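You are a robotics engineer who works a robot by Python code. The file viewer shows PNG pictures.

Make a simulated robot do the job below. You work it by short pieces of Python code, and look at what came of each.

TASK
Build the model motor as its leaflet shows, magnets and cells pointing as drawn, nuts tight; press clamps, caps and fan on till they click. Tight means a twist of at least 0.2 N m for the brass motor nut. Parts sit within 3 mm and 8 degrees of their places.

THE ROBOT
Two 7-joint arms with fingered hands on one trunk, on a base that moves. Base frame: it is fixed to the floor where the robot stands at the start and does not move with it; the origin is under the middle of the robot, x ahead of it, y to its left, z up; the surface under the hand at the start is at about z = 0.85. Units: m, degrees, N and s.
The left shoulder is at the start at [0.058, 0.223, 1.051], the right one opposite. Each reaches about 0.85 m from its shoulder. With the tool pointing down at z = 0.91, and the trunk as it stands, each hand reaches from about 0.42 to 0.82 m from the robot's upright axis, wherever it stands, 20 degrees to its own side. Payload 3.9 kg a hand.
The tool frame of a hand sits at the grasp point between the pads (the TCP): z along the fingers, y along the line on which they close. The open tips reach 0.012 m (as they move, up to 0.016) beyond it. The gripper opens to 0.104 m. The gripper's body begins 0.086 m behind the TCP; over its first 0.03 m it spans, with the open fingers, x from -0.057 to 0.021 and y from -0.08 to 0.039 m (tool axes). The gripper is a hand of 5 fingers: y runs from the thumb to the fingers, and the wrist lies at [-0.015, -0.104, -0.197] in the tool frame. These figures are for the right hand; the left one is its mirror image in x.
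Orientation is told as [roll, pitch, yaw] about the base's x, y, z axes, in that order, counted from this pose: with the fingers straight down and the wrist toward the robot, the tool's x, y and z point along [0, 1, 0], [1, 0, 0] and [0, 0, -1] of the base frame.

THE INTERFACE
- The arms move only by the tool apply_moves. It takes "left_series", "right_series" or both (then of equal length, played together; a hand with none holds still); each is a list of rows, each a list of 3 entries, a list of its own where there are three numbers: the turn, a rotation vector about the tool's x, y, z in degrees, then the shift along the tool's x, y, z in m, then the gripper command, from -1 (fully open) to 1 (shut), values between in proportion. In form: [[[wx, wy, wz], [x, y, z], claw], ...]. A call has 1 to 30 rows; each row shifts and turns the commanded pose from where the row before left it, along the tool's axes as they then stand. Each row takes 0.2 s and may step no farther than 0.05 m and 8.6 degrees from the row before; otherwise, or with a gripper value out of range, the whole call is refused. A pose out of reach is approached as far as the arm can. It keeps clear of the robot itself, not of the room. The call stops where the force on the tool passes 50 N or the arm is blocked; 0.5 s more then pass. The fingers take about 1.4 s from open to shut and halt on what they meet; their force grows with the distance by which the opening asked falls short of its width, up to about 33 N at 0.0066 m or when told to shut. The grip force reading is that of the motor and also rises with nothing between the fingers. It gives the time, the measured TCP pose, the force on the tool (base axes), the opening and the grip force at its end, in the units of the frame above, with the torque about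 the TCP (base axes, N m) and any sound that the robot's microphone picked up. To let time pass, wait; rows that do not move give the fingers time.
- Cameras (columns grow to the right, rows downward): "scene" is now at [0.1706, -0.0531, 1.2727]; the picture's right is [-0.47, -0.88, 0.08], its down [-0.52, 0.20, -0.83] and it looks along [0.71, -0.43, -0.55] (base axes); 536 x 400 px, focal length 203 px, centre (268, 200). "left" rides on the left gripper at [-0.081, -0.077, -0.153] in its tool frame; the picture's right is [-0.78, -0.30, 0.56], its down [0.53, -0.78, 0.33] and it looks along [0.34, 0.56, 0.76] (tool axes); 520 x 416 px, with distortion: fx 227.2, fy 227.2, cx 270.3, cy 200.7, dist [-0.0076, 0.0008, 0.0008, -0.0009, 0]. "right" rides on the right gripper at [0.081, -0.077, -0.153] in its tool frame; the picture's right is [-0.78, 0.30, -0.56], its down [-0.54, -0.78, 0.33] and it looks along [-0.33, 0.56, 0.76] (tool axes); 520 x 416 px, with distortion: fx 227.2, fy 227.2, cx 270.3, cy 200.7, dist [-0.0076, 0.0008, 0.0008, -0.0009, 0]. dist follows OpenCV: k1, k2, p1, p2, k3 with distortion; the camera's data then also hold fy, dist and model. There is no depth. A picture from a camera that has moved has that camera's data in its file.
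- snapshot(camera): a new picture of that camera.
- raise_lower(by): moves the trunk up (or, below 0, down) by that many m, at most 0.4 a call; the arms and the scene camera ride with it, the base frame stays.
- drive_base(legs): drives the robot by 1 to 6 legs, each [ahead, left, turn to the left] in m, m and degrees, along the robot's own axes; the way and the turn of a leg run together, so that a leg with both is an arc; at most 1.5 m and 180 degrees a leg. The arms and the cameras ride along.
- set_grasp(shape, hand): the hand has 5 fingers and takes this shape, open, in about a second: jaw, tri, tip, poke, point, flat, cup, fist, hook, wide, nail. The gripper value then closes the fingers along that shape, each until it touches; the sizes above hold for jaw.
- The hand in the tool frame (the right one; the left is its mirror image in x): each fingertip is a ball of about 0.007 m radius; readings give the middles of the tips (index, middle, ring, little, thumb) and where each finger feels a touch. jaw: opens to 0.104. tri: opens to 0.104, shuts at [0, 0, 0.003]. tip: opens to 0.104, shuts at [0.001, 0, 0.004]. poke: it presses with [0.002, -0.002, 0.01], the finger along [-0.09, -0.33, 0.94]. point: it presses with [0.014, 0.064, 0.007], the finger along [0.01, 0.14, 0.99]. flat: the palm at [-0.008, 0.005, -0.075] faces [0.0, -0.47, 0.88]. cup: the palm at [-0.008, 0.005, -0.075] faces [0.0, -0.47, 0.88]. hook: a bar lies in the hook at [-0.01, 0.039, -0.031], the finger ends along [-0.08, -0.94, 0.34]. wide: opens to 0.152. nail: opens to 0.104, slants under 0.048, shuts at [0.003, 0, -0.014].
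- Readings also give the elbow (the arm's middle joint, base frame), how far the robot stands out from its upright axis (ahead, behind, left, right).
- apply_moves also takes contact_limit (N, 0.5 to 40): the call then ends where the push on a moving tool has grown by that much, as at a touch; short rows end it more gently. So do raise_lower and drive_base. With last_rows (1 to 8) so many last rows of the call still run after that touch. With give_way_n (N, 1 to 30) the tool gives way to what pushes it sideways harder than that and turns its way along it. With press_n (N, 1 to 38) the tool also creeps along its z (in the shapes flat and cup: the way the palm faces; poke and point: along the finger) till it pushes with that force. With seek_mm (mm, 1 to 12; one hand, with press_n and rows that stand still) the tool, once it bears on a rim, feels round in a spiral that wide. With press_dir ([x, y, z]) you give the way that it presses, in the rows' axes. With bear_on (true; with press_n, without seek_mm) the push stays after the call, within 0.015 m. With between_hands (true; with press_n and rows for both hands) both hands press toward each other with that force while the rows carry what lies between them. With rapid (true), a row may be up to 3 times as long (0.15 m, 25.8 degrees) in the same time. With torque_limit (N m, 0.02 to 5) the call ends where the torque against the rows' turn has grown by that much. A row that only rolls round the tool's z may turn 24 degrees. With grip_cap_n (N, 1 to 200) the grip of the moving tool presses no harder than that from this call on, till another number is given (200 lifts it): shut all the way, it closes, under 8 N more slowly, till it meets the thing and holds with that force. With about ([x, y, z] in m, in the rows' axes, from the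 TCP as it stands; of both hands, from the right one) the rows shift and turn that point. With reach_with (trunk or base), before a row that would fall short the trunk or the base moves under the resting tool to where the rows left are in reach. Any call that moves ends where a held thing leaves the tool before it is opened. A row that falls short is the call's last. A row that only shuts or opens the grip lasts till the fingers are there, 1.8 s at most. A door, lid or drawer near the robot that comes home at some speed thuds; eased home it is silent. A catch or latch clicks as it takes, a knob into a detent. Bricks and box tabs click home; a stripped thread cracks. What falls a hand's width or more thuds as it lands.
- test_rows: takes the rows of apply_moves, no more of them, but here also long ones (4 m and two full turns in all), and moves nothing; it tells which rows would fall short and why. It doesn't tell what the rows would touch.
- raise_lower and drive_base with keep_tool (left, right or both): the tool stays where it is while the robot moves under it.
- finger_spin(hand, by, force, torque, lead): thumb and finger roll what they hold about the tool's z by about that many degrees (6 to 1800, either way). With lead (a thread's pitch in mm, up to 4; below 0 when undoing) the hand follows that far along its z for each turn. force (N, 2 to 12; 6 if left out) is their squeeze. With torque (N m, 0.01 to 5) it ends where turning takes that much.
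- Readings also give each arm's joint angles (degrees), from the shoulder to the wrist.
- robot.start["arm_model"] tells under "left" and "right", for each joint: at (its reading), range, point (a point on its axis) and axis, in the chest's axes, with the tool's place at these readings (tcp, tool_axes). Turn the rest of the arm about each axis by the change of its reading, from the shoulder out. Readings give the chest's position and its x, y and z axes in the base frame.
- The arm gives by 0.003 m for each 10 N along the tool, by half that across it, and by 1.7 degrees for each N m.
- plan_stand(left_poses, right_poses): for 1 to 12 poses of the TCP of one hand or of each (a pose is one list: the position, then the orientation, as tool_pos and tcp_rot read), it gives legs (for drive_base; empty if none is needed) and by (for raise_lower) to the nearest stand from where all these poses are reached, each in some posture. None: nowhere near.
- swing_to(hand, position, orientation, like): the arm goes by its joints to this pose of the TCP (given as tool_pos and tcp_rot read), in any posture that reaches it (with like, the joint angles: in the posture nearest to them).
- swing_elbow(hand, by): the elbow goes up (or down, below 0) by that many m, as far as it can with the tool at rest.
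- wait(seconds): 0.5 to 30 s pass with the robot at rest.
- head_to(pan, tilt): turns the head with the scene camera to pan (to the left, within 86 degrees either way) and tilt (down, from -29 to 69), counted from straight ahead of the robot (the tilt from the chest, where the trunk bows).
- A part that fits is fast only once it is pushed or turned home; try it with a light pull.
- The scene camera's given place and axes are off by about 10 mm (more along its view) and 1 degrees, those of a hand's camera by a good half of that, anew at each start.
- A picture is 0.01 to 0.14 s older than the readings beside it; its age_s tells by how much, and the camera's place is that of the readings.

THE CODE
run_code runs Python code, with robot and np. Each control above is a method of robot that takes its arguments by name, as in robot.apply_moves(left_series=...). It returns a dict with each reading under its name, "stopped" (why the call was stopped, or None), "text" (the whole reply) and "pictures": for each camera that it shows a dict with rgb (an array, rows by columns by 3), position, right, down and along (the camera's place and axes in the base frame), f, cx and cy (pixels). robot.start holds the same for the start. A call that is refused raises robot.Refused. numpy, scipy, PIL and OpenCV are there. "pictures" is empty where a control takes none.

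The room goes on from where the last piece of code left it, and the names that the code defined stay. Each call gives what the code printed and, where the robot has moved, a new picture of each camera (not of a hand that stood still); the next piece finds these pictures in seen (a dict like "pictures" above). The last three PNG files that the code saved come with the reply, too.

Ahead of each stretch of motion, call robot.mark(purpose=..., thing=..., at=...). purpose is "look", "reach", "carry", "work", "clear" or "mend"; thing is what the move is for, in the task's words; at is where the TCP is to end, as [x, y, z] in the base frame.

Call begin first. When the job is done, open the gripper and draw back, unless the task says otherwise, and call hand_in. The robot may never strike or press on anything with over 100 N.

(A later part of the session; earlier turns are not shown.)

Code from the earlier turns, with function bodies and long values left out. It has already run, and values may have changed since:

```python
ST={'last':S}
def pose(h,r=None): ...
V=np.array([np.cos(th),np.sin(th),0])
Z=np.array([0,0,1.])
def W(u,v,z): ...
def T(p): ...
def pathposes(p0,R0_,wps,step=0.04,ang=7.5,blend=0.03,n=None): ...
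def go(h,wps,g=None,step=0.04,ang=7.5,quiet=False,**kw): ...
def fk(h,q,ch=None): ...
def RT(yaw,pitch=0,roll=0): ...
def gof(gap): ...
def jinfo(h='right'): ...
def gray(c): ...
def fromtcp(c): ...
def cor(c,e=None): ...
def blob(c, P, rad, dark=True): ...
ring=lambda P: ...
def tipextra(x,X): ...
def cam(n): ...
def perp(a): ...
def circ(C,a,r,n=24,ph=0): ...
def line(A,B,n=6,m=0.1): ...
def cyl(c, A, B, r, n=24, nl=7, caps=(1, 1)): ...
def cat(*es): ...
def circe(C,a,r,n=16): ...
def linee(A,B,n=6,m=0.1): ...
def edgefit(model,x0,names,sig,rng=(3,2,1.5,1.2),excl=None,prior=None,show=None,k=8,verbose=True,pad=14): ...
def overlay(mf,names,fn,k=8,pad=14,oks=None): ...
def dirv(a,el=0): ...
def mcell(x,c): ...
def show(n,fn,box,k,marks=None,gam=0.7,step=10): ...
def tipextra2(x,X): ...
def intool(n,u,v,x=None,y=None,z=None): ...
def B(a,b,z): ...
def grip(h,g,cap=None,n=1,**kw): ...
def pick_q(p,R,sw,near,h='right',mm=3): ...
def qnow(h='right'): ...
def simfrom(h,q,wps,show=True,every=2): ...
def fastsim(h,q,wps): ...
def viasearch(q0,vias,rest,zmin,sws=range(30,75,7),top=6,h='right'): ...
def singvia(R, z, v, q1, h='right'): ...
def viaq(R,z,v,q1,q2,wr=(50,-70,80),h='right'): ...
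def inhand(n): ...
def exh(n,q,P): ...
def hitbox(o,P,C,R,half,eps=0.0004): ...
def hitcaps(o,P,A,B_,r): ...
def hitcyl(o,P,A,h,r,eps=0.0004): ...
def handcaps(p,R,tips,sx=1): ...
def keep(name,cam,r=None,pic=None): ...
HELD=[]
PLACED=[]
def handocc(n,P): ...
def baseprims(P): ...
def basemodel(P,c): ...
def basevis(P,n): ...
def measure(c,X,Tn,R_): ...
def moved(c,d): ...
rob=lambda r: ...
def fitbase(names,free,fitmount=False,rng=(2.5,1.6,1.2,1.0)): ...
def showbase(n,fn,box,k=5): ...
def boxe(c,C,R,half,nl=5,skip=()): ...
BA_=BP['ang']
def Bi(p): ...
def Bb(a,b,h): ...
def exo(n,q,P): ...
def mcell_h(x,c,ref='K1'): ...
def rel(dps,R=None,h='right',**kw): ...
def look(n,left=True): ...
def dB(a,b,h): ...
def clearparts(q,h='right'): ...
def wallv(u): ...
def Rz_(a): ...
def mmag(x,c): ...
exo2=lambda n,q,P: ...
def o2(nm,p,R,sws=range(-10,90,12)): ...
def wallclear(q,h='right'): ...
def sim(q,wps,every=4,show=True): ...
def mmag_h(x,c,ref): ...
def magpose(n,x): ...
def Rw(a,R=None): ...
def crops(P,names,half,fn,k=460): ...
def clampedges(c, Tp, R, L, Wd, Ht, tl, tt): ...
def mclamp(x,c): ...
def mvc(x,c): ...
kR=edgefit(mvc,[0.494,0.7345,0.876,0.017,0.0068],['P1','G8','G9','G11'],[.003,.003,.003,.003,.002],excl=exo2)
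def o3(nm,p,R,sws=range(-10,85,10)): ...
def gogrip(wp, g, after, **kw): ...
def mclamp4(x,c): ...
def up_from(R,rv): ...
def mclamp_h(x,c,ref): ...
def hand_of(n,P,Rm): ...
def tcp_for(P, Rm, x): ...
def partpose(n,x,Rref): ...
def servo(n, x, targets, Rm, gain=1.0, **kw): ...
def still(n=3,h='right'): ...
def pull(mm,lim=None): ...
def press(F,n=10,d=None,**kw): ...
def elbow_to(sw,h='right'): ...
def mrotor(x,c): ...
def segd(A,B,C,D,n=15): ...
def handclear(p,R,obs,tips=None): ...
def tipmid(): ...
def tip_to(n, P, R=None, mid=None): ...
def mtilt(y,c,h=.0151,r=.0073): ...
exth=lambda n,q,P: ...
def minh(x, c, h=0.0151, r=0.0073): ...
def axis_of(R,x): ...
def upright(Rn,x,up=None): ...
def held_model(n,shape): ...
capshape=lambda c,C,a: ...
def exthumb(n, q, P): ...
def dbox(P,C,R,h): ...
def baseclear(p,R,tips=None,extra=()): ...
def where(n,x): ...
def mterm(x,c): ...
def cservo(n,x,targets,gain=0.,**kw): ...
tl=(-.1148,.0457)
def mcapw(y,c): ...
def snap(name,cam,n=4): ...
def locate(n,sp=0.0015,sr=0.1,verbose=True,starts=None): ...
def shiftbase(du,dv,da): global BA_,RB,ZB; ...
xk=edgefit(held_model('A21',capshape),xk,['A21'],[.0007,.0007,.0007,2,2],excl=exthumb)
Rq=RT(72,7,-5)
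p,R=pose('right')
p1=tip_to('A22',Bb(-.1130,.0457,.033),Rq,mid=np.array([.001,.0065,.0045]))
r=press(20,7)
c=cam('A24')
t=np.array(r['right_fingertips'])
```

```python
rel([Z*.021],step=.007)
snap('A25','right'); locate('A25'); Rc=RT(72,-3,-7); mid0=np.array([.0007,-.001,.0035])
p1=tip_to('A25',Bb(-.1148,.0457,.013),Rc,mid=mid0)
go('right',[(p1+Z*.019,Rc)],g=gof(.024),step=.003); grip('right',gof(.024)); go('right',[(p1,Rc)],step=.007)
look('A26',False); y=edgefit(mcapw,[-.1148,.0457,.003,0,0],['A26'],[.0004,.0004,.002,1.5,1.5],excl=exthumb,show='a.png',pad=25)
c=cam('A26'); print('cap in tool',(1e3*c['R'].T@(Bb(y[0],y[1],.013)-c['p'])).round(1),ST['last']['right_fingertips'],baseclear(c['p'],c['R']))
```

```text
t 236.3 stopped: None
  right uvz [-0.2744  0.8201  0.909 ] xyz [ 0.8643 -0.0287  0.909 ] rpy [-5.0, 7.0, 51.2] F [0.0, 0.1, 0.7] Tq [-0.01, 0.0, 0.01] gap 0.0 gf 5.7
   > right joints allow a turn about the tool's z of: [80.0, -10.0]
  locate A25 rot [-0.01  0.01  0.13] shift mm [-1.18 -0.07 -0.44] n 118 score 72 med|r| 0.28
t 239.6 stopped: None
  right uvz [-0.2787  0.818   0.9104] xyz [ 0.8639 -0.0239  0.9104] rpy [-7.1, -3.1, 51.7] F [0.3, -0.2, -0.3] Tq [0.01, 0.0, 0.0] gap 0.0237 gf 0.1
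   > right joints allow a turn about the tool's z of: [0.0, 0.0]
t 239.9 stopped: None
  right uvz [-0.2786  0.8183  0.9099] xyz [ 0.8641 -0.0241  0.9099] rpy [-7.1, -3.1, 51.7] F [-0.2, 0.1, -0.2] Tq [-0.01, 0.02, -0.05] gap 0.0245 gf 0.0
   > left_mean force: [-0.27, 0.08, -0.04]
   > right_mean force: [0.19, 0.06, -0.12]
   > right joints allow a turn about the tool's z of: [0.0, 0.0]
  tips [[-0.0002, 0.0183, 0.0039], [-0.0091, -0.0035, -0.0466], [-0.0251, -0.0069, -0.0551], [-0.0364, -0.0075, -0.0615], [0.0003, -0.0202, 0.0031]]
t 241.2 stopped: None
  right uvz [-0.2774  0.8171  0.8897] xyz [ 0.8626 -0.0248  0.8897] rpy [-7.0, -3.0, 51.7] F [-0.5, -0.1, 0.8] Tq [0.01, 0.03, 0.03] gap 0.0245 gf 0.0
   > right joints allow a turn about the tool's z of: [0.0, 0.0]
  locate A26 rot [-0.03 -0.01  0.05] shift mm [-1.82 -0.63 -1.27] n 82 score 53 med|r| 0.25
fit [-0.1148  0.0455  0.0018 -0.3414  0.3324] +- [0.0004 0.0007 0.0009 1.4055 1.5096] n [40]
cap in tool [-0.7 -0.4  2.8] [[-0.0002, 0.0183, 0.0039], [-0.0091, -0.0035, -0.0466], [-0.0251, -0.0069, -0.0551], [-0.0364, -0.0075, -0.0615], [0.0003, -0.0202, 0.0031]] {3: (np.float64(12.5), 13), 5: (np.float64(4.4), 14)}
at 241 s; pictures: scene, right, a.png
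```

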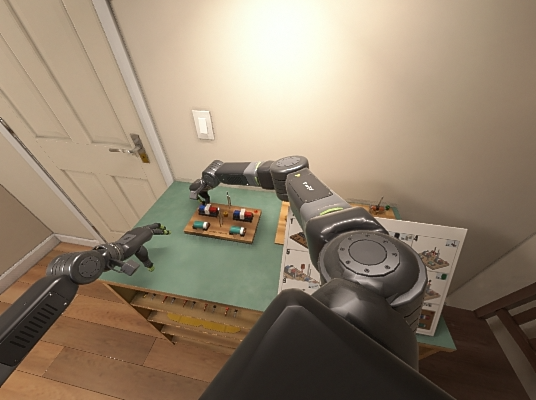

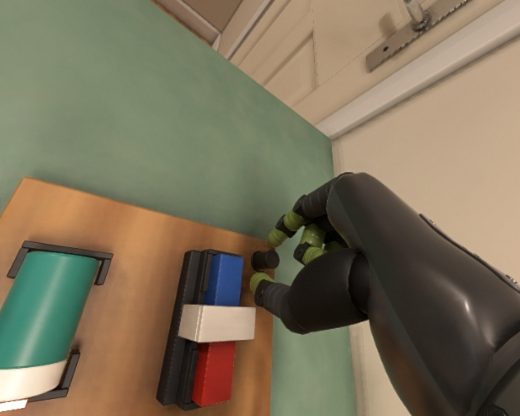

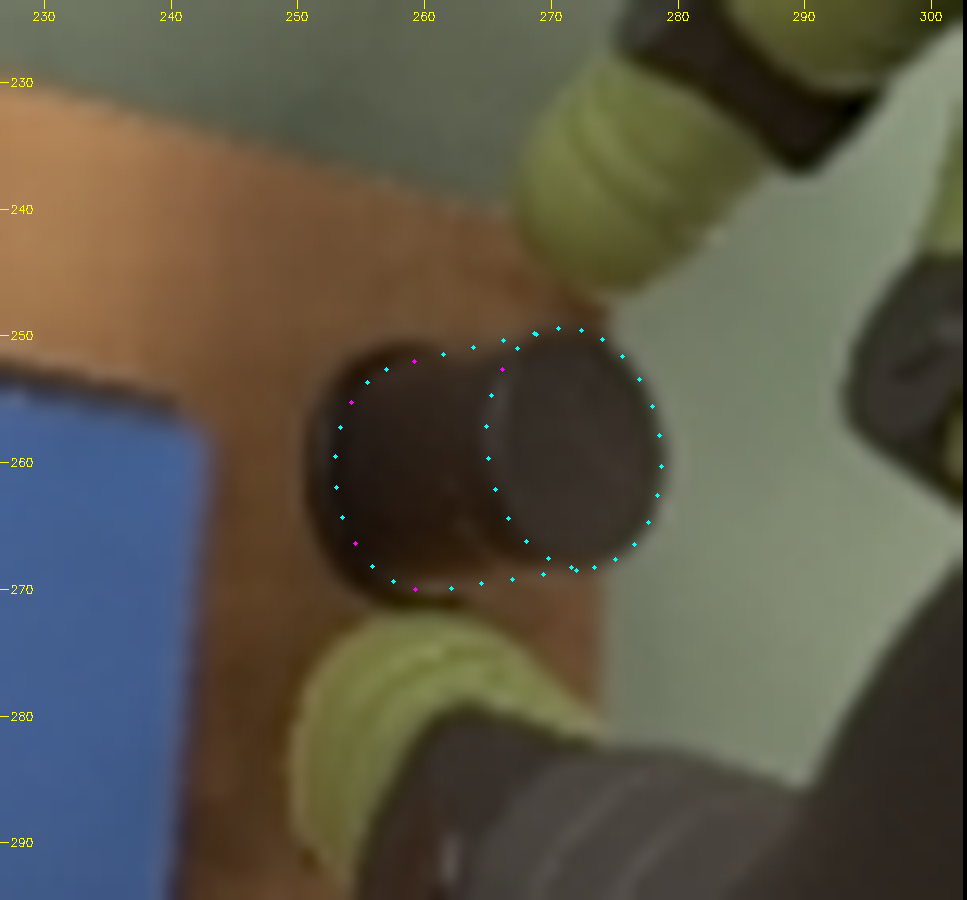

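```python
p,R=pose('right'); go('right',[(p+R@np.array([-.0013,.0003,.001]),R)],g=1,grip_cap_n=6); grip('right',1)
z0=pose('right')[0][2]; r=press(3,7,Z); print('rise mm',1e3*(pose('right')[0][2]-z0),r['right_fingertips'][0],r['right_fingertips'][4])
snap('A27','right'); locate('A27'); y=edgefit(mcapw,[-.1148,.0457,.002,0,0],['A27'],[.0003,.0003,.003,1.,1.],excl=exthumb,show='a.png',pad=25)
```

```text
t 241.8 stopped: None
  right uvz [-0.2779  0.8185  0.8876] xyz [ 0.864  -0.0248  0.8876] rpy [-7.0, -3.0, 51.7] F [-0.5, -0.6, -0.6] Tq [-0.05, -0.01, -0.02] gap 0.0135 gf 0.2
   > right_touch: [[0.0013, 0.007, 0.0026], -, -, -, [0.0007, -0.0083, 0.0024]]
   > right joints allow a turn about the tool's z of: [0.0, 0.0]
t 242.6 stopped: None
  right uvz [-0.2777  0.8188  0.8872] xyz [ 0.8643 -0.0251  0.8872] rpy [-7.0, -3.0, 51.7] F [0.9, -0.7, -0.7] Tq [0.01, -0.02, 0.0] gap 0.0134 gf 6.0
   > left_mean force: [0.27, 0.03, -0.12]
   > right_mean force: [-0.07, -0.22, -0.13]
   > right_touch: [[0.0017, 0.0062, 0.0032], -, -, -, [0.0004, -0.0082, 0.002]]
   > right joints allow a turn about the tool's z of: [0.0, 0.0]
  tips [[0.0009, 0.0122, 0.0038], [-0.0075, -0.0024, -0.0508], [-0.0251, -0.0063, -0.06], [-0.0355, -0.0081, -0.0655], [0.0002, -0.0134, 0.0024]]
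t 244.2 stopped: None
  right uvz [-0.2781  0.8193  0.8901] xyz [ 0.8649 -0.0249  0.8901] rpy [-7.1, -3.0, 51.7] F [1.8, -0.6, -4.1] Tq [0.0, -0.01, -0.01] gap 0.0109 gf 5.7
   > left_mean force: [-0.11, 0.13, 0.06]
   > right_mean force: [0.2, -0.44, -2.25]
   > right_touch: [[0.0014, 0.0069, 0.004], -, -, -, [0.0015, -0.0082, 0.0022]]
   > right joints allow a turn about the tool's z of: [0.0, 0.0]
rise mm 2.9000000000000137 [0.0009, 0.0122, 0.0038] [0.0001, -0.0147, 0.0025]
  locate A27 rot [-0.02 -0.03  0.06] shift mm [-0.88 -0.38 -1.01] n 81 score 49 med|r| 0.29
fit [-0.1147  0.0457  0.0014  0.1415  0.4177] +- [0.0004 0.0006 0.0008 1.5221 1.4146] n [24]
at 244 s; pictures: scene, right, a.png
```

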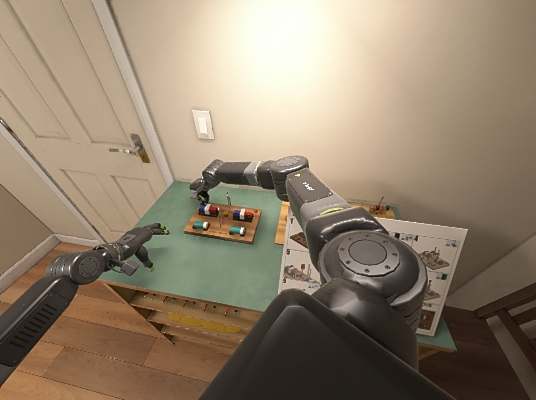

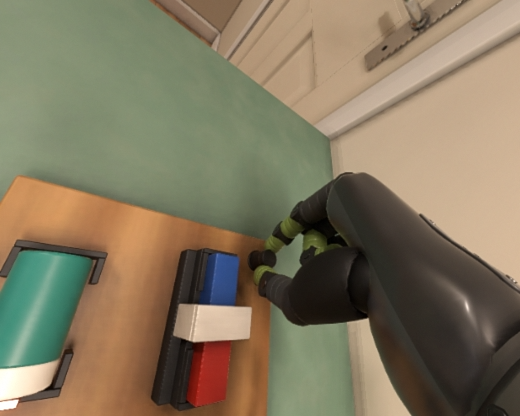

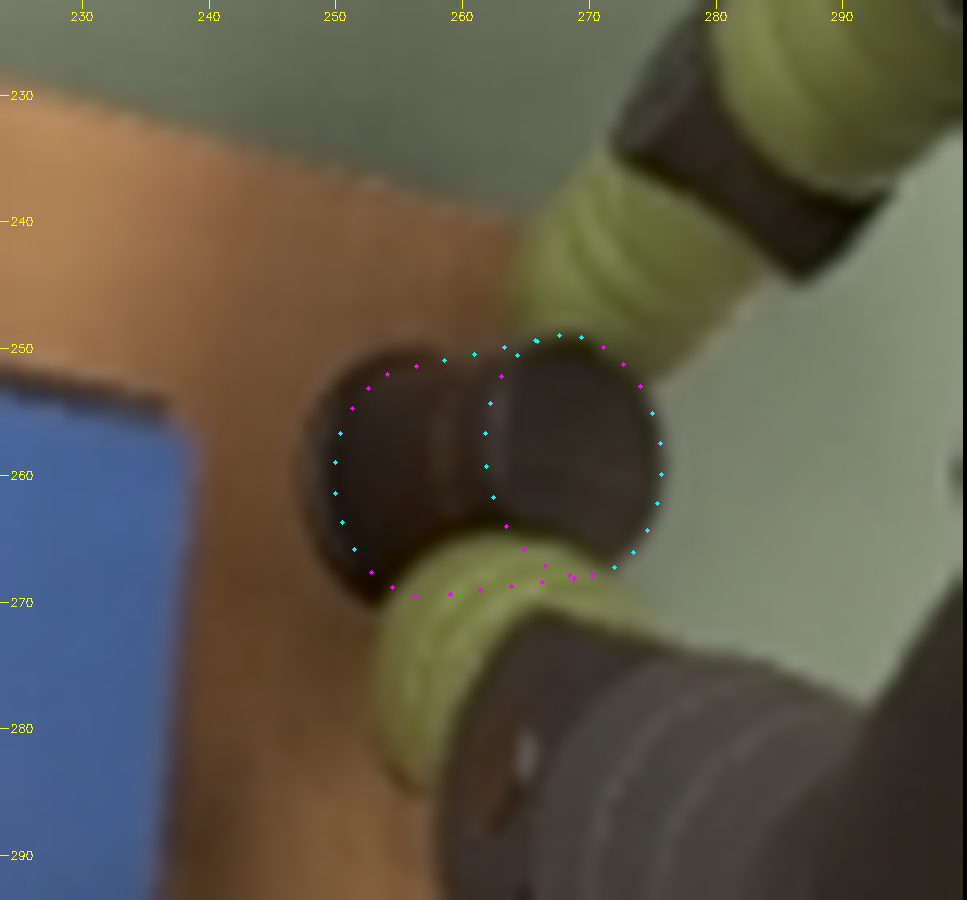

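```python
PLACED.append(('cyl',Bb(-.115,.046,.0015),.0151,.0073)); HELD[:]=[]
p,R=pose('right'); Rcl=RT(BA_,0,0)
def tipsat(gap):
    t=np.array([[0,0,.0042],[-.009,-.004,-.047],[-.025,-.007,-.055],[-.0364,-.008,-.062],[0,0,.003]]); t[0,1]=gap/2+.0058; t[4,1]=-gap/2-.0072; return t
def pathclear(wps,gap,extra=()):
    p,R=pose('right'); o={}
    for pp,RR in pathposes(p,R,wps,.008,4):
        for k,v in baseclear(pp,RR,tipsat(gap),extra).items():
            if k not in o or v[0]<o[k][0]: o[k]=(float(v[0]),v[1],(1e3*Bi(pp)).round().tolist())
    return o
wp=[(p+Z*.045,R),(Bb(-.095,.025,.075),RT(35,0,-3)),(Bb(-.072,0,.068),Rcl),(Bb(-.072,0,.05),Rcl)]
print(pathclear(wp[:1],.022)); 
p_=pose('right')[0]
for w in wp[1:]: print(baseclear(w[0],w[1],tipsat(.044)))
sim(qnow(),wp+[(Bb(-.072,0,.032),Rcl)],3)
```

```text
{3: (17.0, 13, [-114.0, 47.0, 21.0]), 5: (9.0, 13, [-114.0, 47.0, 21.0]), 6: (0.1, 0, [-114.0, 47.0, 21.0])}
{3: (np.float64(29.3), 12), 5: (np.float64(23.5), 12)}
{3: (np.float64(27.8), 0), 5: (np.float64(18.7), 0)}
{0: (np.float64(29.8), 12), 3: (np.float64(14.5), 0), 5: (np.float64(4.2), 0), 'studB': (np.float64(26.3), 11)}
   [-0.278  0.819  0.932] yaw   72 [ 76  47 -90  56  77 -36   4] sw 85 leaf 31 wall 124
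   [-0.27   0.81   0.941] yaw   56 [ 79  48 -93  64  61 -44  36] sw 84 leaf 41 wall 132
   [-0.261  0.8    0.946] yaw   39 [ 80  47 -93  68  53 -56  58] sw 85 leaf 44 wall 144
   [-0.25   0.788  0.945] yaw   23 [ 79  46 -93  71  49 -67  77] sw 85 leaf 42 wall 159
   [-0.239  0.776  0.942] yaw    6 [ 79  44 -92  72  47 -78  94] sw 86 leaf 38 wall 166
   [-0.235  0.773  0.905] yaw    1 [ 75  41 -93  68  46 -77 100] sw 85 leaf 23 wall 168
   err 0.0001 min leaf 21 wall 124 margin 34 end [ 75  41 -93  68  46 -77 100] sw 85
at 244 s; pictures: none, as the robot has not moved
```

```python
robot.mark(purpose='clear',thing='black cap',at=(p+Z*.045).tolist())
press(1,3); grip('right',gof(.022)); rel([Z*.02,Z*.047],step=.02)
robot.mark(purpose='mend',thing='left clamp',at=Bb(-.072,0,.032).tolist())
elbow_to(62)
go('right',wp[1:],g=gof(.046),step=.012,ang=7.5); jinfo()
look('A28'); C0=T(Bb(-.073,0,.0382)); yc=edgefit(mclamp4,[*C0,BA_+90],['A28','A28l'],[.001,.001,.002,2],excl=exo,show='a.png'); print((1e3*Bi(W(*yc[:3]))).round(1),yc[3]-BA_)
```

```text
t 245.1 stopped: None
  right uvz [-0.2779  0.8192  0.8878] xyz [ 0.8647 -0.0251  0.8878] rpy [-7.0, -3.1, 51.7] F [0.1, -1.3, 0.7] Tq [-0.01, 0.01, -0.01] gap 0.0109 gf 5.6
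   > left_mean force: [-0.02, 0.08, -0.1]
   > right_mean force: [0.17, -0.92, -0.01]
   > right_touch: [[0.001, 0.0077, 0.0033], -, -, -, [0.0009, -0.0075, 0.0032]]
   > right joints allow a turn about the tool's z of: [0.0, 0.0]
t 246.7 stopped: None
  right uvz [-0.2791  0.8177  0.8865] xyz [ 0.8637 -0.0234  0.8865] rpy [-7.0, -3.0, 51.7] F [0.1, 0.2, 0.3] Tq [-0.03, -0.01, 0.01] gap 0.0202 gf 0.0
   > left_mean force: [-0.14, -0.1, -0.2]
   > right_mean force: [-0.04, -0.23, 0.24]
   > right joints allow a turn about the tool's z of: [0.0, 0.0]
  tips [[0.0004, 0.0183, 0.0042], [-0.0091, -0.0039, -0.0516], [-0.0252, -0.0076, -0.0565], [-0.0368, -0.0081, -0.0647], [-0.0011, -0.0179, 0.0031]]
t 247.9 stopped: None
  right uvz [-0.2771  0.8186  0.9348] xyz [ 0.8639 -0.0256  0.9348] rpy [-7.0, -3.1, 51.7] F [0.8, 0.2, -0.5] Tq [0.03, 0.03, 0.01] gap 0.0202 gf 0.1
   > right joints allow a turn about the tool's z of: [100.0, -30.0]
  elbow by 0.053 [  91.   45. -121.   58.   96.  -25.    6.]
t 249.2 stopped: None
  right uvz [-0.2773  0.8186  0.9345] xyz [ 0.8639 -0.0254  0.9345] rpy [-7.0, -3.1, 51.7] F [0.2, 0.7, -0.1] Tq [-0.01, 0.01, -0.01] gap 0.0202 gf 0.0
  joints [90.6, 44.6, -120.3, 57.3, 95.2, -25.4, 6.4] sw 63 clear 77 tips [[0.0004, 0.0183, 0.0042], [-0.0094, -0.0047, -0.0478], [-0.0252, -0.0077, -0.0554], [-0.0369, -0.0082, -0.0622], [-0.0011, -0.0179, 0.0031]] trunk [-0.37, 0.021]
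t 252.2 stopped: None
  right uvz [-0.2365  0.7728  0.9223] xyz [ 0.8068 -0.0477  0.9223] rpy [-0.1, 0.0, -19.5] F [0.4, -0.5, 0.1] Tq [0.04, 0.03, 0.03] gap 0.0436 gf 0.1
   > right joints allow a turn about the tool's z of: [50.0, -60.0]
  joints [92.0, 38.3, -120.8, 69.9, 62.2, -68.8, 107.1] sw 64 clear 86 tips [[0.0005, 0.03, 0.0032], [-0.0094, -0.0047, -0.0478], [-0.0252, -0.0077, -0.0554], [-0.0369, -0.0082, -0.0622], [0.0, -0.0309, 0.0027]] trunk [-0.37, 0.021]
  locate A28 rot [-0.06  0.05  0.14] shift mm [ 0.03  0.03 -0.22] n 170 score 113 med|r| 0.24
  locate A28l rot [-0.07  0.08  0.09] shift mm [ 0.32  1.74 -0.12] n 288 score 191 med|r| 0.23
fit [-0.2349  0.7725  0.9099 90.7175] +- [0.0002 0.0002 0.0004 0.5823] n [59, 27]
[-71.8  -0.1  37.2] 89.8201641469969
at 252 s; pictures: scene, right, a.png
```

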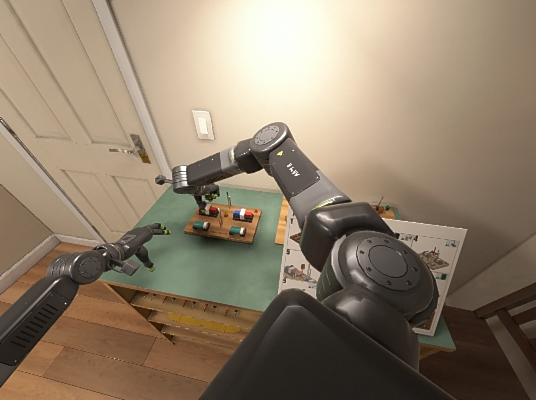

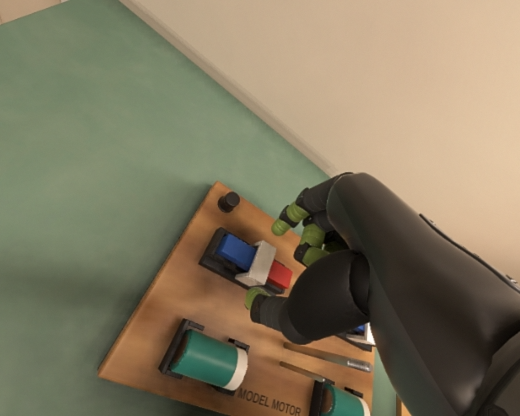

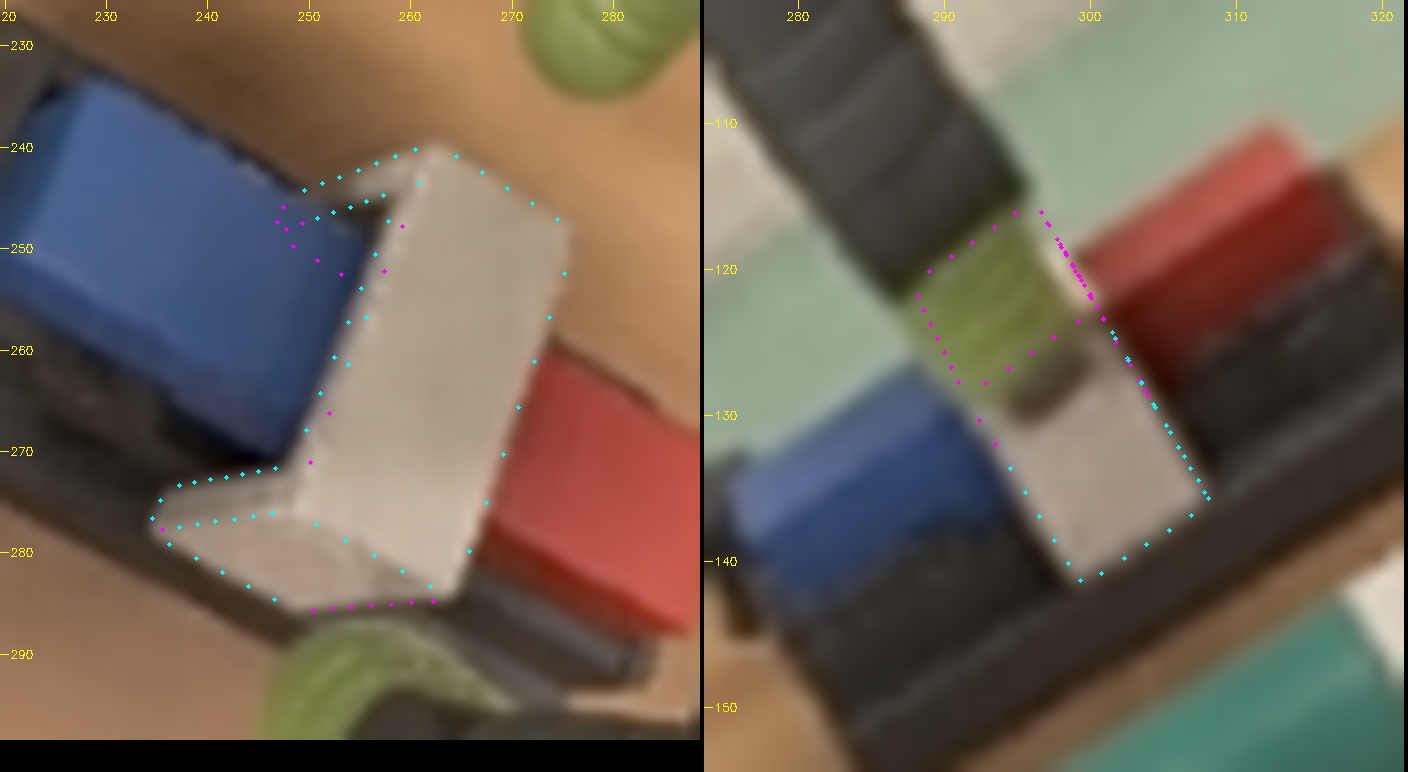

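```python
p1=tip_to('A28',Bb(-.0718,-.0001,.029),mid=np.array([.0007,-.001,.0035])); R=pose('right')[1]
go('right',[(p1,R)],step=.008,contact_limit=3); grip('right',1,22)
r=press(18,7); r=press(1,5)
z0=pose('right')[0][2]; r=press(4,7,Z); print('rise mm',1e3*(pose('right')[0][2]-z0))
```

```text
t 253.4 stopped: None
  right uvz [-0.2341  0.774   0.9065] xyz [ 0.807  -0.0504  0.9065] rpy [-0.1, 0.0, -19.5] F [-0.6, -1.0, -0.2] Tq [-0.01, 0.0, 0.01] gap 0.0436 gf 0.0
   > right joints allow a turn about the tool's z of: [50.0, -60.0]
t 254.9 stopped: None
  right uvz [-0.234   0.7738  0.9069] xyz [ 0.8068 -0.0504  0.9069] rpy [-0.1, 0.0, -19.5] F [-0.1, 0.4, 0.6] Tq [-0.01, 0.0, 0.01] gap 0.0252 gf 22.2
   > left_mean force: [0.17, 0.06, 0.19]
   > right_mean force: [-0.18, 0.06, 0.39]
   > right_touch: [[0.0007, 0.0148, 0.0038], -, -, -, [0.0001, -0.0182, 0.0029]]
   > right joints allow a turn about the tool's z of: [50.0, -60.0]
  tips [[0.0, 0.0182, 0.0046], [-0.0093, -0.0032, -0.0537], [-0.0258, -0.007, -0.0613], [-0.0363, -0.0083, -0.067], [-0.0001, -0.0222, 0.0034]]
t 256.5 stopped: None
  right uvz [-0.2342  0.7744  0.9033] xyz [ 0.8075 -0.0504  0.9033] rpy [0.2, -0.3, -19.6] F [-2.3, -0.4, 17.8] Tq [-0.05, 0.06, -0.08] gap 0.026 gf 22.4
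   > left_mean force: [0.19, 0.03, 0.17]
   > right_mean force: [-1.55, -0.46, 13.69]
   > right_touch: [[-0.0002, 0.016, 0.0032], -, -, -, [0.0001, -0.0166, 0.0025]]
   > right joints allow a turn about the tool's z of: [50.0, -60.0]
   > heard: snap
t 257.7 stopped: None
  right uvz [-0.2336  0.7727  0.9058] xyz [ 0.8057 -0.0504  0.9058] rpy [-0.1, -0.1, -19.5] F [-0.1, 1.0, -0.6] Tq [0.01, -0.03, -0.07] gap 0.0255 gf 22.5
   > left_mean force: [-0.31, 0.18, 0.19]
   > right_mean force: [-1.24, 0.36, 6.63]
   > right_touch: [[-0.0003, 0.0155, 0.004], -, -, -, [0.0003, -0.0173, 0.0021]]
   > right joints allow a turn about the tool's z of: [50.0, -60.0]
t 259.3 stopped: None
  right uvz [-0.2332  0.7729  0.9062] xyz [ 0.8057 -0.0508  0.9062] rpy [0.0, -0.1, -19.5] F [0.7, 3.6, -4.3] Tq [0.0, 0.01, -0.02] gap 0.025 gf 22.1
   > left_mean force: [-0.13, -0.03, 0.15]
   > right_mean force: [0.91, 2.74, -3.86]
   > right_touch: [[0.0006, 0.0154, 0.0043], -, -, -, [-0.0003, -0.0178, 0.0014]]
   > right joints allow a turn about the tool's z of: [50.0, -60.0]
rise mm 0.39999999999995595
at 259 s; pictures: scene, right
```

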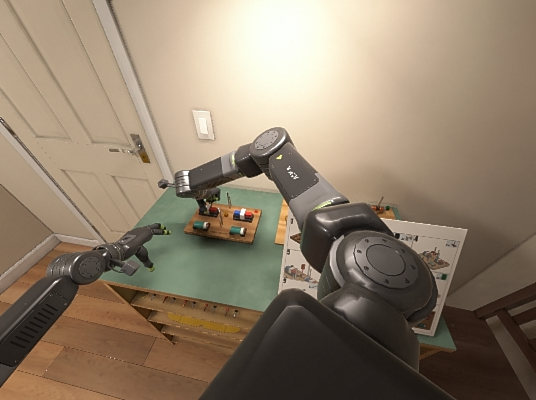

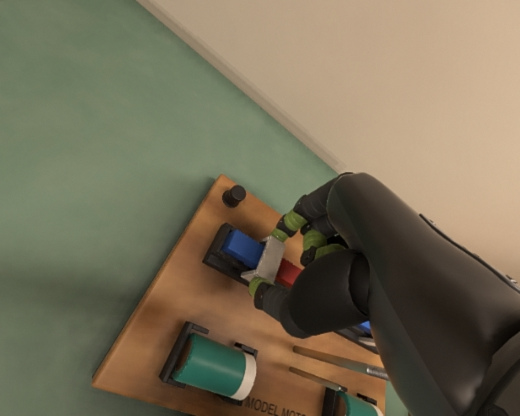

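```python
robot.mark(purpose='clear',thing='left clamp',at=Bb(-.072,0,.12).tolist())
press(1,3); grip('right',gof(.046)); jinfo()
print(kR)
for yw,pt,rl in [(-120,-4,-5),(-100,-4,-5),(-80,-4,-5),(90,-4,-5),(110,-4,-5),(130,-4,-5)]:
    o3('yaw %d'%yw,W(.497,.7356,.872),RT(yw,pt,rl),range(0,60,12))
for yw in (-90,-60,60,90): o3('place %d'%yw,Bb(.115,.046,.015),RT(yw,-4,-5),range(30,90,15))
```

```text
t 260.1 stopped: None
  right uvz [-0.2333  0.7727  0.9059] xyz [ 0.8056 -0.0507  0.9059] rpy [0.0, 0.0, -19.5] F [-0.2, 2.9, 0.1] Tq [0.01, -0.03, 0.0] gap 0.0251 gf 21.8
   > left_mean force: [-0.02, 0.15, -0.13]
   > right_mean force: [0.49, 2.83, -0.27]
   > right_touch: [[0.0002, 0.0148, 0.0036], -, -, -, [-0.0005, -0.0174, 0.0024]]
   > right joints allow a turn about the tool's z of: [50.0, -60.0]
t 261.9 stopped: None
  right uvz [-0.2336  0.7736  0.9053] xyz [ 0.8065 -0.0507  0.9053] rpy [-0.1, 0.0, -19.5] F [-0.3, -0.5, -0.4] Tq [-0.02, -0.02, -0.02] gap 0.045 gf 0.0
   > left_mean force: [0.11, -0.16, 0.16]
   > right_mean force: [0.37, 0.94, -0.01]
   > right joints allow a turn about the tool's z of: [50.0, -60.0]
  tips [[-0.0002, 0.0294, 0.0043], [-0.0083, -0.0042, -0.0462], [-0.0242, -0.007, -0.056], [-0.037, -0.0075, -0.0625], [-0.0001, -0.0311, 0.0031]]
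  joints [89.5, 38.1, -119.9, 68.6, 60.7, -67.6, 107.6] sw 64 clear 75 tips [[-0.0002, 0.0294, 0.0043], [-0.0083, -0.0042, -0.0462], [-0.0242, -0.007, -0.056], [-0.037, -0.0075, -0.0625], [-0.0001, -0.0311, 0.0031]] trunk [-0.37, 0.021]
[0.497  0.7356 0.8731 0.015  0.007 ]
yaw -120
     sw   0 leaf  +74 wall +121 [-13, 105, -76, 78] [-54, 53, -41]  [126, -53, 139]
     sw  12 leaf  +68 wall +121 [15, 105, -94, 78] [-66, 60, -37]  [114, -60, 143]
     sw  24 leaf  +57 wall +121 [42, 106, -110, 78] [-76, 67, -34]  [104, -67, 146]
     sw  36 leaf  +44 wall +121 [63, 109, -121, 78] [-86, 75, -33]  [94, -75, 147]
     sw  48 leaf  +29 wall +121 [80, 114, -127, 78] [-95, 82, -33]  [85, -82, 147]
yaw -100
     sw   0 leaf  +55 wall +138 [-10, 109, -80, 89] [-76, 42, -37]  [104, -42, 143]
     sw  12 leaf  +48 wall +138 [16, 108, -95, 89] [-86, 51, -35]  [94, -51, 145]
     sw  24 leaf  +38 wall +138 [40, 110, -109, 89] [-94, 60, -35]  [86, -60, 145]
     sw  36 leaf  +27 wall +138 [60, 113, -119, 89] [-102, 68, -36]  [78, -68, 144]
     sw  48 leaf  +14 wall +138 [76, 118, -125, 89] [-109, 77, -38]  [71, -77, 142]
yaw -80
     sw   0 leaf  +24 wall +169 [-3, 111, -87, 98] [-106, 36, -26]  [74, -36, 154]
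     sw  12 leaf  +18 wall +169 [22, 111, -102, 98] [-110, 45, -30]  [70, -45, 150]
     sw  24 leaf  +11 wall +169 [44, 114, -114, 98] [-114, 54, -35]  [66, -54, 145]
     sw  36 leaf   +3 wall +169 [61, 118, -121, 98] [-119, 62, -40]  [61, -62, 140]
     sw  48 leaf  -10 wall +169 [76, 123, -125, 98] [-125, 70, -45]  [55, -70, 135]
yaw 90
     sw  48 leaf   +1 wall +219 [95, 128, -139, 50] [-18, 75, 46]
yaw 110
yaw 130
place -90
     sw  45 leaf  +46 wall  +59 [82, 33, -132, 29] [-71, 99, -37]  [109, -99, 143]
     sw  60 leaf  +34 wall  +59 [78, 35, -116, 29] [-85, 102, -37]  [95, -102, 143]
     sw  75 leaf  +19 wall  +59 [74, 37, -99, 29] [-100, 106, -37]  [80, -106, 143]
place -60
     sw  45 leaf  +82 wall +117 [93, 41, -140, 59] [-86, 85, -42]  [94, -85, 138]
     sw  60 leaf  +58 wall +117 [86, 46, -121, 59] [-99, 92, -42]  [81, -92, 138]
     sw  75 leaf  +31 wall +117 [76, 48, -101, 59] [-112, 100, -44]  [68, -100, 136]
place 60
     sw  30 leaf  +69 wall +124 [-57, 121, 0, 93] [161, 12, -40]  [-19, -12, 140]
     sw  45 leaf  +67 wall +124 [-60, 111, 13, 93] [-157, 13, -93]  [23, -13, 87]
     sw  60 leaf  +59 wall +124 [103, 79, -139, 93] [-135, 19, -127]  [45, -19, 53]
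     sw  75 leaf  +41 wall +124 [41, 82, -67, 93] [-128, 28, -146]  [52, -28, 34]
place 90
     sw  30 leaf +100 wall +126 [-62, 118, 4, 79] [36, 22, 58]  [-144, -22, -122]
     sw  60 leaf  +77 wall +126 [93, 78, -128, 79] [-38, 22, 113]  [142, -22, -67]
     sw  75 leaf  +40 wall +126 [43, 80, -68, 79] [-62, 30, 127]  [118, -30, -53]
at 262 s; pictures: scene, right
```

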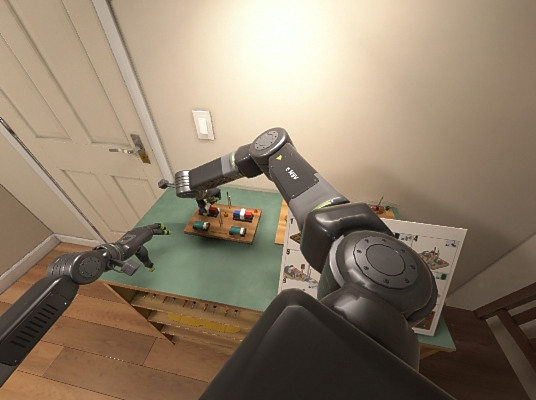

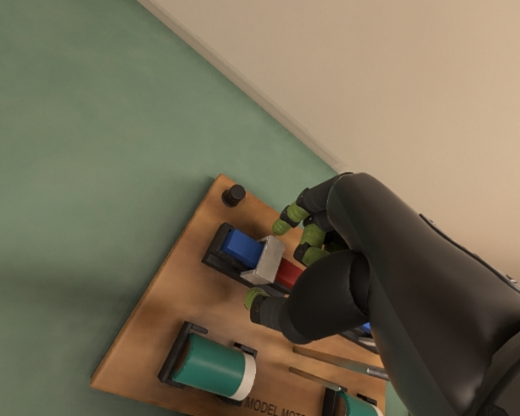

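```python
p0,_=pose('right'); Rk=RT(-120,-4,-5); pk=W(.497,.7356,.8725); pm=W(.40,.80,.99); Rm_=RT(-95,-3,-4)
wpA=[(p0+Z*.09,RT(0)),(W(-.08,.81,1.01),RT(-10)),(W(.15,.84,1.0),RT(-45,0,-2)),(pm,Rm_)]
q=sim(qnow(),wpA,4)
Rp=RT(-85,-4,-5); pp=Bb(.115,.046,.015)
wpB=[(pk+Z*.06+V*.01,Rk),(pm,RT(-105,-4,-5)),(W(.15,.82,1.0),RT(-88,-4,-5)),(pp+Z*.1,Rp),(pp,Rp)]
for sw in (70,60,50):
    q2=pick_q(pm,Rm_,sw,q,'right',0); print(sw,q2.round())
    q3=sim(q2,[(W(.48,.75,.94),Rk),(pk+Z*.035,Rk),(pk,Rk)],30)
    q4=sim(q3,wpB,6)
```

```text
[-0.233  0.773  0.95 ] yaw    0 [  94   40 -119   72   63  -72  106] sw 66 leaf 92 wall 168
   [-0.162  0.79   1.002] yaw   -5 [ 103   52 -120   86   62  -79  107] sw 70 leaf 114 wall 151
   [-0.047  0.814  1.009] yaw  -15 [ 109   70 -123   99   59  -86  111] sw 75 leaf 102 wall 128
   [0.071 0.83  1.003] yaw  -33 [ 112   85 -124  103   56  -95  115] sw 81 leaf 90 wall 118
   [0.189 0.834 0.998] yaw  -53 [ 114  100 -122  104   53 -105  118] sw 88 leaf 60 wall 124
   [0.306 0.815 0.994] yaw  -76 [ 114  112 -117  101   51 -114  123] sw 94 leaf 39 wall 97
   [0.4  0.8  0.99] yaw  -95 [ 108  119 -110   93   53 -115  127] sw 93 leaf 38 wall 82
   err 0.0027 min leaf 35 wall 82 margin 0 end [ 108  119 -110   93   53 -115  127] sw 93
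70 [  74.  115.  -96.   93.   71. -100.  135.]
   [0.497 0.736 0.872] yaw -120 [  82  114 -127   78   84  -84  147] sw 50 leaf 26 wall 121
   err 0.0001 min leaf 26 wall 84 margin 15 end [  82  114 -127   78   84  -84  147] sw 50
   [0.49  0.75  0.937] yaw -119 [  77  119 -112   82   81  -94  144] sw 59 leaf 58 wall 108
   [0.344 0.805 0.992] yaw -101 [  75  107  -94   89   76 -108  144] sw 73 leaf 94 wall 66
   [0.172 0.818 0.999] yaw  -90 [  79   85  -89   86   75 -115  149] sw 82 leaf 76 wall 65
   [0.    0.821 0.991] yaw  -86 [  89   56 -103   61   81 -115  150] sw 78 leaf 76 wall 67
   [-0.049  0.821  0.888] yaw  -85 [  76   39 -104   35   82 -104  143] sw 71 leaf 24 wall 67
   err 0.0104 min leaf 24 wall 65 margin 0 end [  76   39 -104   35   82 -104  143] sw 71
60 [ 57. 115. -88.  93.  78. -93. 137.]
   [0.497 0.736 0.872] yaw -120 [  63  109 -121   78   94  -75  147] sw 36 leaf 45 wall 121
   err 0.0002 min leaf 45 wall 84 margin 22 end [  63  109 -121   78   94  -75  147] sw 36
   [0.49  0.75  0.937] yaw -119 [  60  116 -107   82   90  -85  145] sw 46 leaf 76 wall 108
   [0.344 0.805 0.992] yaw -101 [  58  107  -83   89   81 -103  145] sw 66 leaf 108 wall 66
   [0.172 0.818 0.999] yaw  -90 [  64   85  -74   86   73 -115  149] sw 84 leaf 70 wall 65
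   [0.    0.821 0.991] yaw  -86 [  87   56 -101   61   80 -115  150] sw 79 leaf 73 wall 67
   [-0.049  0.821  0.888] yaw  -85 [  76   39 -103   35   81 -104  143] sw 72 leaf 23 wall 67
   err 0.0184 min leaf 23 wall 64 margin 0 end [  76   39 -103   35   81 -104  143] sw 72
50 [ 41. 116. -81.  93.  84. -86. 139.]
   [0.497 0.736 0.872] yaw -120 [  45  107 -112   78  103  -68  146] sw 25 leaf 56 wall 121
   err 0.0002 min leaf 56 wall 84 margin 26 end [  45  107 -112   78  103  -68  146] sw 25
   [0.49  0.75  0.937] yaw -119 [  44  114 -101   82   99  -78  144] sw 35 leaf 87 wall 108
   [0.344 0.805 0.992] yaw -101 [ 42 108 -73  89  86 -98 146] sw 59 leaf 120 wall 66
   [0.172 0.818 0.999] yaw  -89 [  50   84  -58   86   71 -115  148] sw 87 leaf 63 wall 64
   [0.    0.821 0.991] yaw  -86 [  86   56  -99   61   79 -115  150] sw 81 leaf 70 wall 66
   [-0.049  0.821  0.888] yaw  -85 [  75   39 -101   35   80 -105  143] sw 73 leaf 22 wall 67
   err 0.0256 min leaf 22 wall 64 margin 0 end [  75   39 -101   35   80 -105  143] sw 73
at 262 s; pictures: none, as the robot has not moved
```

```python
pm=W(.38,.84,.99); Rm_=RT(-60,-3,-3)
wpA=[(p0+Z*.09,RT(0)),(W(-.08,.81,1.01),RT(-5)),(W(.15,.85,1.0),RT(-25,0,-2)),(pm,Rm_)]
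q=sim(qnow(),wpA,40)
for sw in (66,):
    q2=pick_q(pm,Rm_,sw,q,'right',0); print(sw,q2.round())
    q3=sim(q2,[(W(.46,.78,.96),RT(-105,-4,-5)),(pk+Z*.035,Rk),(pk,Rk)],4)
    for yw in (-75,60,75):
        Rp=RT(yw,-4,-5); print('place',yw)
        wpB=[(pk+Z*.05+V*.005,Rk),(W(.44,.80,.98),RT(-90,-4,-5)),(W(.3,.85,.99),RT(-50,-4,-5)),(W(.1,.85,.99),RT(-40 if yw<0 else 10,-4,-5)),(pp+Z*.1,RT(yw*.85,-4,-5)),(pp+Z*.04,Rp),(pp,Rp)]
        q4=sim(q3,wpB,6); print(baseclear(pp,Rp,tipsat(.024)))
```

```text
[0.38 0.84 0.99] yaw  -60 [ 112  124 -111  101   39 -100   97] sw 97 leaf 23 wall 108
   err 0.0002 min leaf 23 wall 97 margin 15 end [ 112  124 -111  101   39 -100   97] sw 97
66 [ 68. 119. -94. 101.  58. -81. 114.]
   [0.386 0.836 0.988] yaw  -63 [ 68 119 -95 100  59 -82 116] sw 66 leaf 86 wall 105
   [0.426 0.806 0.973] yaw  -86 [ 70 118 -99  94  67 -90 129] sw 64 leaf 82 wall 90
   [0.469 0.769 0.947] yaw -109 [  72  117 -107   86   78  -92  140] sw 59 leaf 68 wall 96
   [0.497 0.736 0.872] yaw -120 [  78  113 -126   78   86  -82  147] sw 47 leaf 30 wall 121
   err 0.0002 min leaf 30 wall 87 margin 21 end [  78  113 -126   78   86  -82  147] sw 47
place -75
   [0.455 0.785 0.965] yaw  -98 [  70  118 -102   90   73  -92  134] sw 61 leaf 78 wall 92
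   [0.342 0.835 0.987] yaw  -62 [ 67 113 -92 101  59 -89 119] sw 68 leaf 87 wall 104
   [0.181 0.85  0.99 ] yaw  -44 [ 68  95 -84 102  54 -96 115] sw 78 leaf 85 wall 104
   [0.005 0.832 0.989] yaw  -55 [  73   64  -80   80   55 -115  127] sw 91 leaf 47 wall 118
   [-0.049  0.821  0.888] yaw  -75 [  69   43  -84   46   62 -108  139] sw 88 leaf 2 wall 86
   err 0.0063 min leaf 2 wall 86 margin 0 end [  69   43  -84   46   62 -108  139] sw 88
{2: (np.float64(18.8), 7), 4: (np.float64(12.3), 14)}
place 60
   [0.456 0.783 0.964] yaw  -98 [  70  118 -102   90   73  -92  134] sw 61 leaf 78 wall 92
   [0.348 0.833 0.987] yaw  -64 [ 67 113 -92 101  60 -89 119] sw 67 leaf 87 wall 103
   [0.229 0.85  0.99 ] yaw  -29 [ 66 108 -87 109  49 -80 104] sw 72 leaf 78 wall 100
   [0.113 0.85  0.99 ] yaw    6 [ 66 102 -85 111  44 -65  83] sw 75 leaf 69 wall 99
   [-0.012  0.829  0.988] yaw   41 [ 67  92 -82 106  50 -49  53] sw 80 leaf 75 wall 122
   [-0.049  0.821  0.888] yaw   60 [ 59  82 -88  93  51 -26  38] sw 71 leaf 47 wall 124
   err 0.0000 min leaf 36 wall 88 margin 23 end [ 59  82 -88  93  51 -26  38] sw 71
{2: (np.float64(25.7), 14)}
place 75
   [0.497 0.74  0.915] yaw -120 [  75  117 -116   81   84  -89  146] sw 53 leaf 48 wall 117
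   [0.428 0.804 0.981] yaw  -87 [ 69 118 -97  94  68 -92 128] sw 64 leaf 87 wall 88
   [0.306 0.848 0.99 ] yaw  -52 [ 67 111 -90 103  56 -86 113] sw 69 leaf 88 wall 110
   [0.189 0.85  0.99 ] yaw  -17 [ 66 106 -87 111  46 -75  97] sw 73 leaf 73 wall 97
   [0.077 0.846 0.99 ] yaw   18 [ 66 100 -84 111  44 -58  73] sw 76 leaf 69 wall 107
   [-0.02   0.827  0.988] yaw   53 [ 66  92 -81 103  60 -40  34] sw 79 leaf 81 wall 120
   [-0.049  0.821  0.888] yaw   75 [ 59  82 -87  87  89 -20 -10] sw 70 leaf 55 wall 124
   err 0.0001 min leaf 36 wall 88 margin 23 end [ 59  82 -87  87  89 -20 -10] sw 70
{4: (np.float64(26.6), 2)}
at 262 s; pictures: none, as the robot has not moved
```

```python
def q1_to(q1,h='right'):
    p,R,pts,_=fk(h,qnow(h)); best=None
    for sw in np.arange(20,100,2.):
        q=pick_q(p,R,sw,qnow(h),h,0)
        if q is not None and (best is None or abs(q[0]-q1)<best[0]): best=(abs(q[0]-q1),sw)
    return elbow_to(best[1])
pm=W(.27,.85,1.0); Rm_=RT(-40,-3,-3)
wpA=[(p0+Z*.09,RT(0)),(W(-.08,.81,1.01),RT(-5)),(W(.15,.85,1.0),RT(-25,0,-2)),(pm,Rm_)]
q=sim(qnow(),wpA,40)
wp2=[(W(.38,.83,.99),RT(-70,-4,-4)),(W(.46,.775,.96),RT(-105,-4,-5)),(pk+Z*.035,Rk)]
for sw in (70,66): 
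    q2=pick_q(pm,Rm_,sw,q,'right',0); print(q2.round()); sim(q2,wp2+[(pk,Rk)],40)
robot.mark(purpose='reach',thing='red cap',at=pk.tolist())
gogrip(wpA,gof(.028),4); jinfo(); q1_to(60)
sim(qnow(),wp2+[(pk,Rk)],40)
```

```text
[0.27 0.85 1.  ] yaw  -40 [ 113  116 -115  108   40  -96   94] sw 95 leaf 36 wall 104
   err 0.0002 min leaf 36 wall 97 margin 19 end [ 113  116 -115  108   40  -96   94] sw 95
[ 65. 112. -86. 108.  54. -81. 108.]
   [0.497 0.736 0.872] yaw -120 [  74  112 -125   78   89  -80  147] sw 44 leaf 35 wall 121
   err 0.0001 min leaf 35 wall 90 margin 22 end [  74  112 -125   78   89  -80  147] sw 44
[ 56. 112. -81. 108.  55. -78. 110.]
   [0.497 0.736 0.872] yaw -120 [  64  110 -121   78   94  -75  147] sw 36 leaf 44 wall 121
   err 0.0001 min leaf 44 wall 90 margin 25 end [  64  110 -121   78   94  -75  147] sw 36
t 266.4 stopped: None
  right uvz [0.2692 0.8525 0.9999] xyz [ 0.7052 -0.5495  0.9999] rpy [-3.1, -2.9, -60.6] F [-0.1, -0.6, -0.8] Tq [-0.04, 0.01, 0.02] gap 0.0274 gf 0.0
   > right joints allow a turn about the tool's z of: [70.0, -240.0]
  joints [112.6, 115.2, -114.9, 107.8, 40.2, -96.6, 94.8] sw 95 clear 38 tips [[-0.0001, 0.0204, 0.0034], [-0.0083, -0.0042, -0.0462], [-0.0242, -0.007, -0.056], [-0.0355, -0.0091, -0.0611], [0.0007, -0.0215, 0.0026]] trunk [-0.371, 0.02]
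  elbow by 0.109 [ 60. 112. -83. 108.  55. -80. 110.]
t 268.4 stopped: None
  right uvz [0.2688 0.8525 1.0001] xyz [ 0.7053 -0.5491  1.0001] rpy [-3.1, -2.9, -60.6] F [0.2, 0.0, 0.1] Tq [-0.01, -0.03, 0.01] gap 0.0274 gf 0.2
  joints [59.9, 111.9, -82.4, 108.0, 54.7, -80.3, 109.6] sw 68 clear 93 tips [[-0.0001, 0.0204, 0.0034], [-0.0083, -0.0042, -0.0462], [-0.0242, -0.007, -0.056], [-0.0355, -0.0091, -0.0611], [0.0007, -0.0215, 0.0026]] trunk [-0.371, 0.02]
   [0.497 0.736 0.872] yaw -120 [  68  111 -122   78   92  -77  148] sw 40 leaf 40 wall 121
   err 0.0001 min leaf 40 wall 90 margin 24 end [  68  111 -122   78   92  -77  148] sw 40
at 268 s; pictures: scene, right
```

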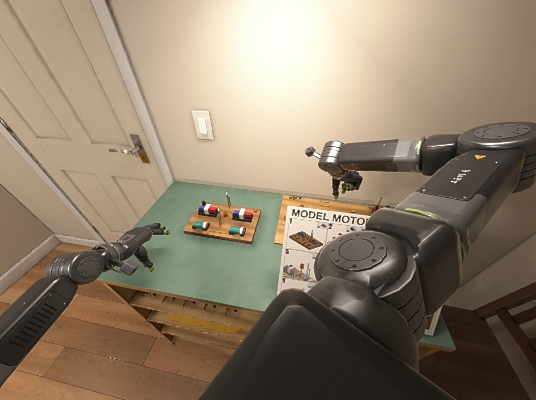

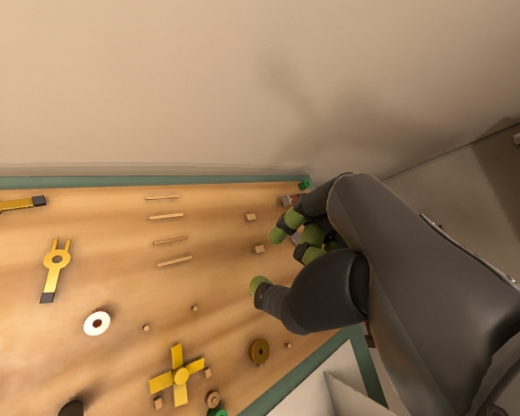

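```python
snap('B0','right')
go('right',wp2[:-1]+[(pk+Z*.03,Rk)],step=.03); jinfo()
snap('B1','right'); x=edgefit(mvc,kR,['B1'],[.003,.003,.0003,.0003,.0003],show='a.png',excl=exo); print(x-kR)
```

```text
t 271.5 stopped: None
  right uvz [0.4987 0.7333 0.9013] xyz [ 0.5135 -0.723   0.9013] rpy [-5.0, -3.9, -140.2] F [0.0, -0.6, -0.2] Tq [-0.02, -0.03, 0.01] gap 0.0274 gf 0.0
   > right joints allow a turn about the tool's z of: [60.0, -360.0]
  joints [65.3, 115.6, -114.9, 82.6, 89.1, -81.7, 147.3] sw 45 clear 50 tips [[-0.0001, 0.0204, 0.0034], [-0.0083, -0.0042, -0.0462], [-0.0242, -0.007, -0.056], [-0.0355, -0.0091, -0.0611], [0.0007, -0.0215, 0.0026]] trunk [-0.371, 0.02]
fit [0.4954 0.7339 0.8731 0.0153 0.0072] +- [0.0002 0.0005 0.0006 0.0005 0.0002] n [31]
[-0.0016 -0.0017  0.      0.0002  0.0002]
at 272 s; pictures: scene, right, a.png
```

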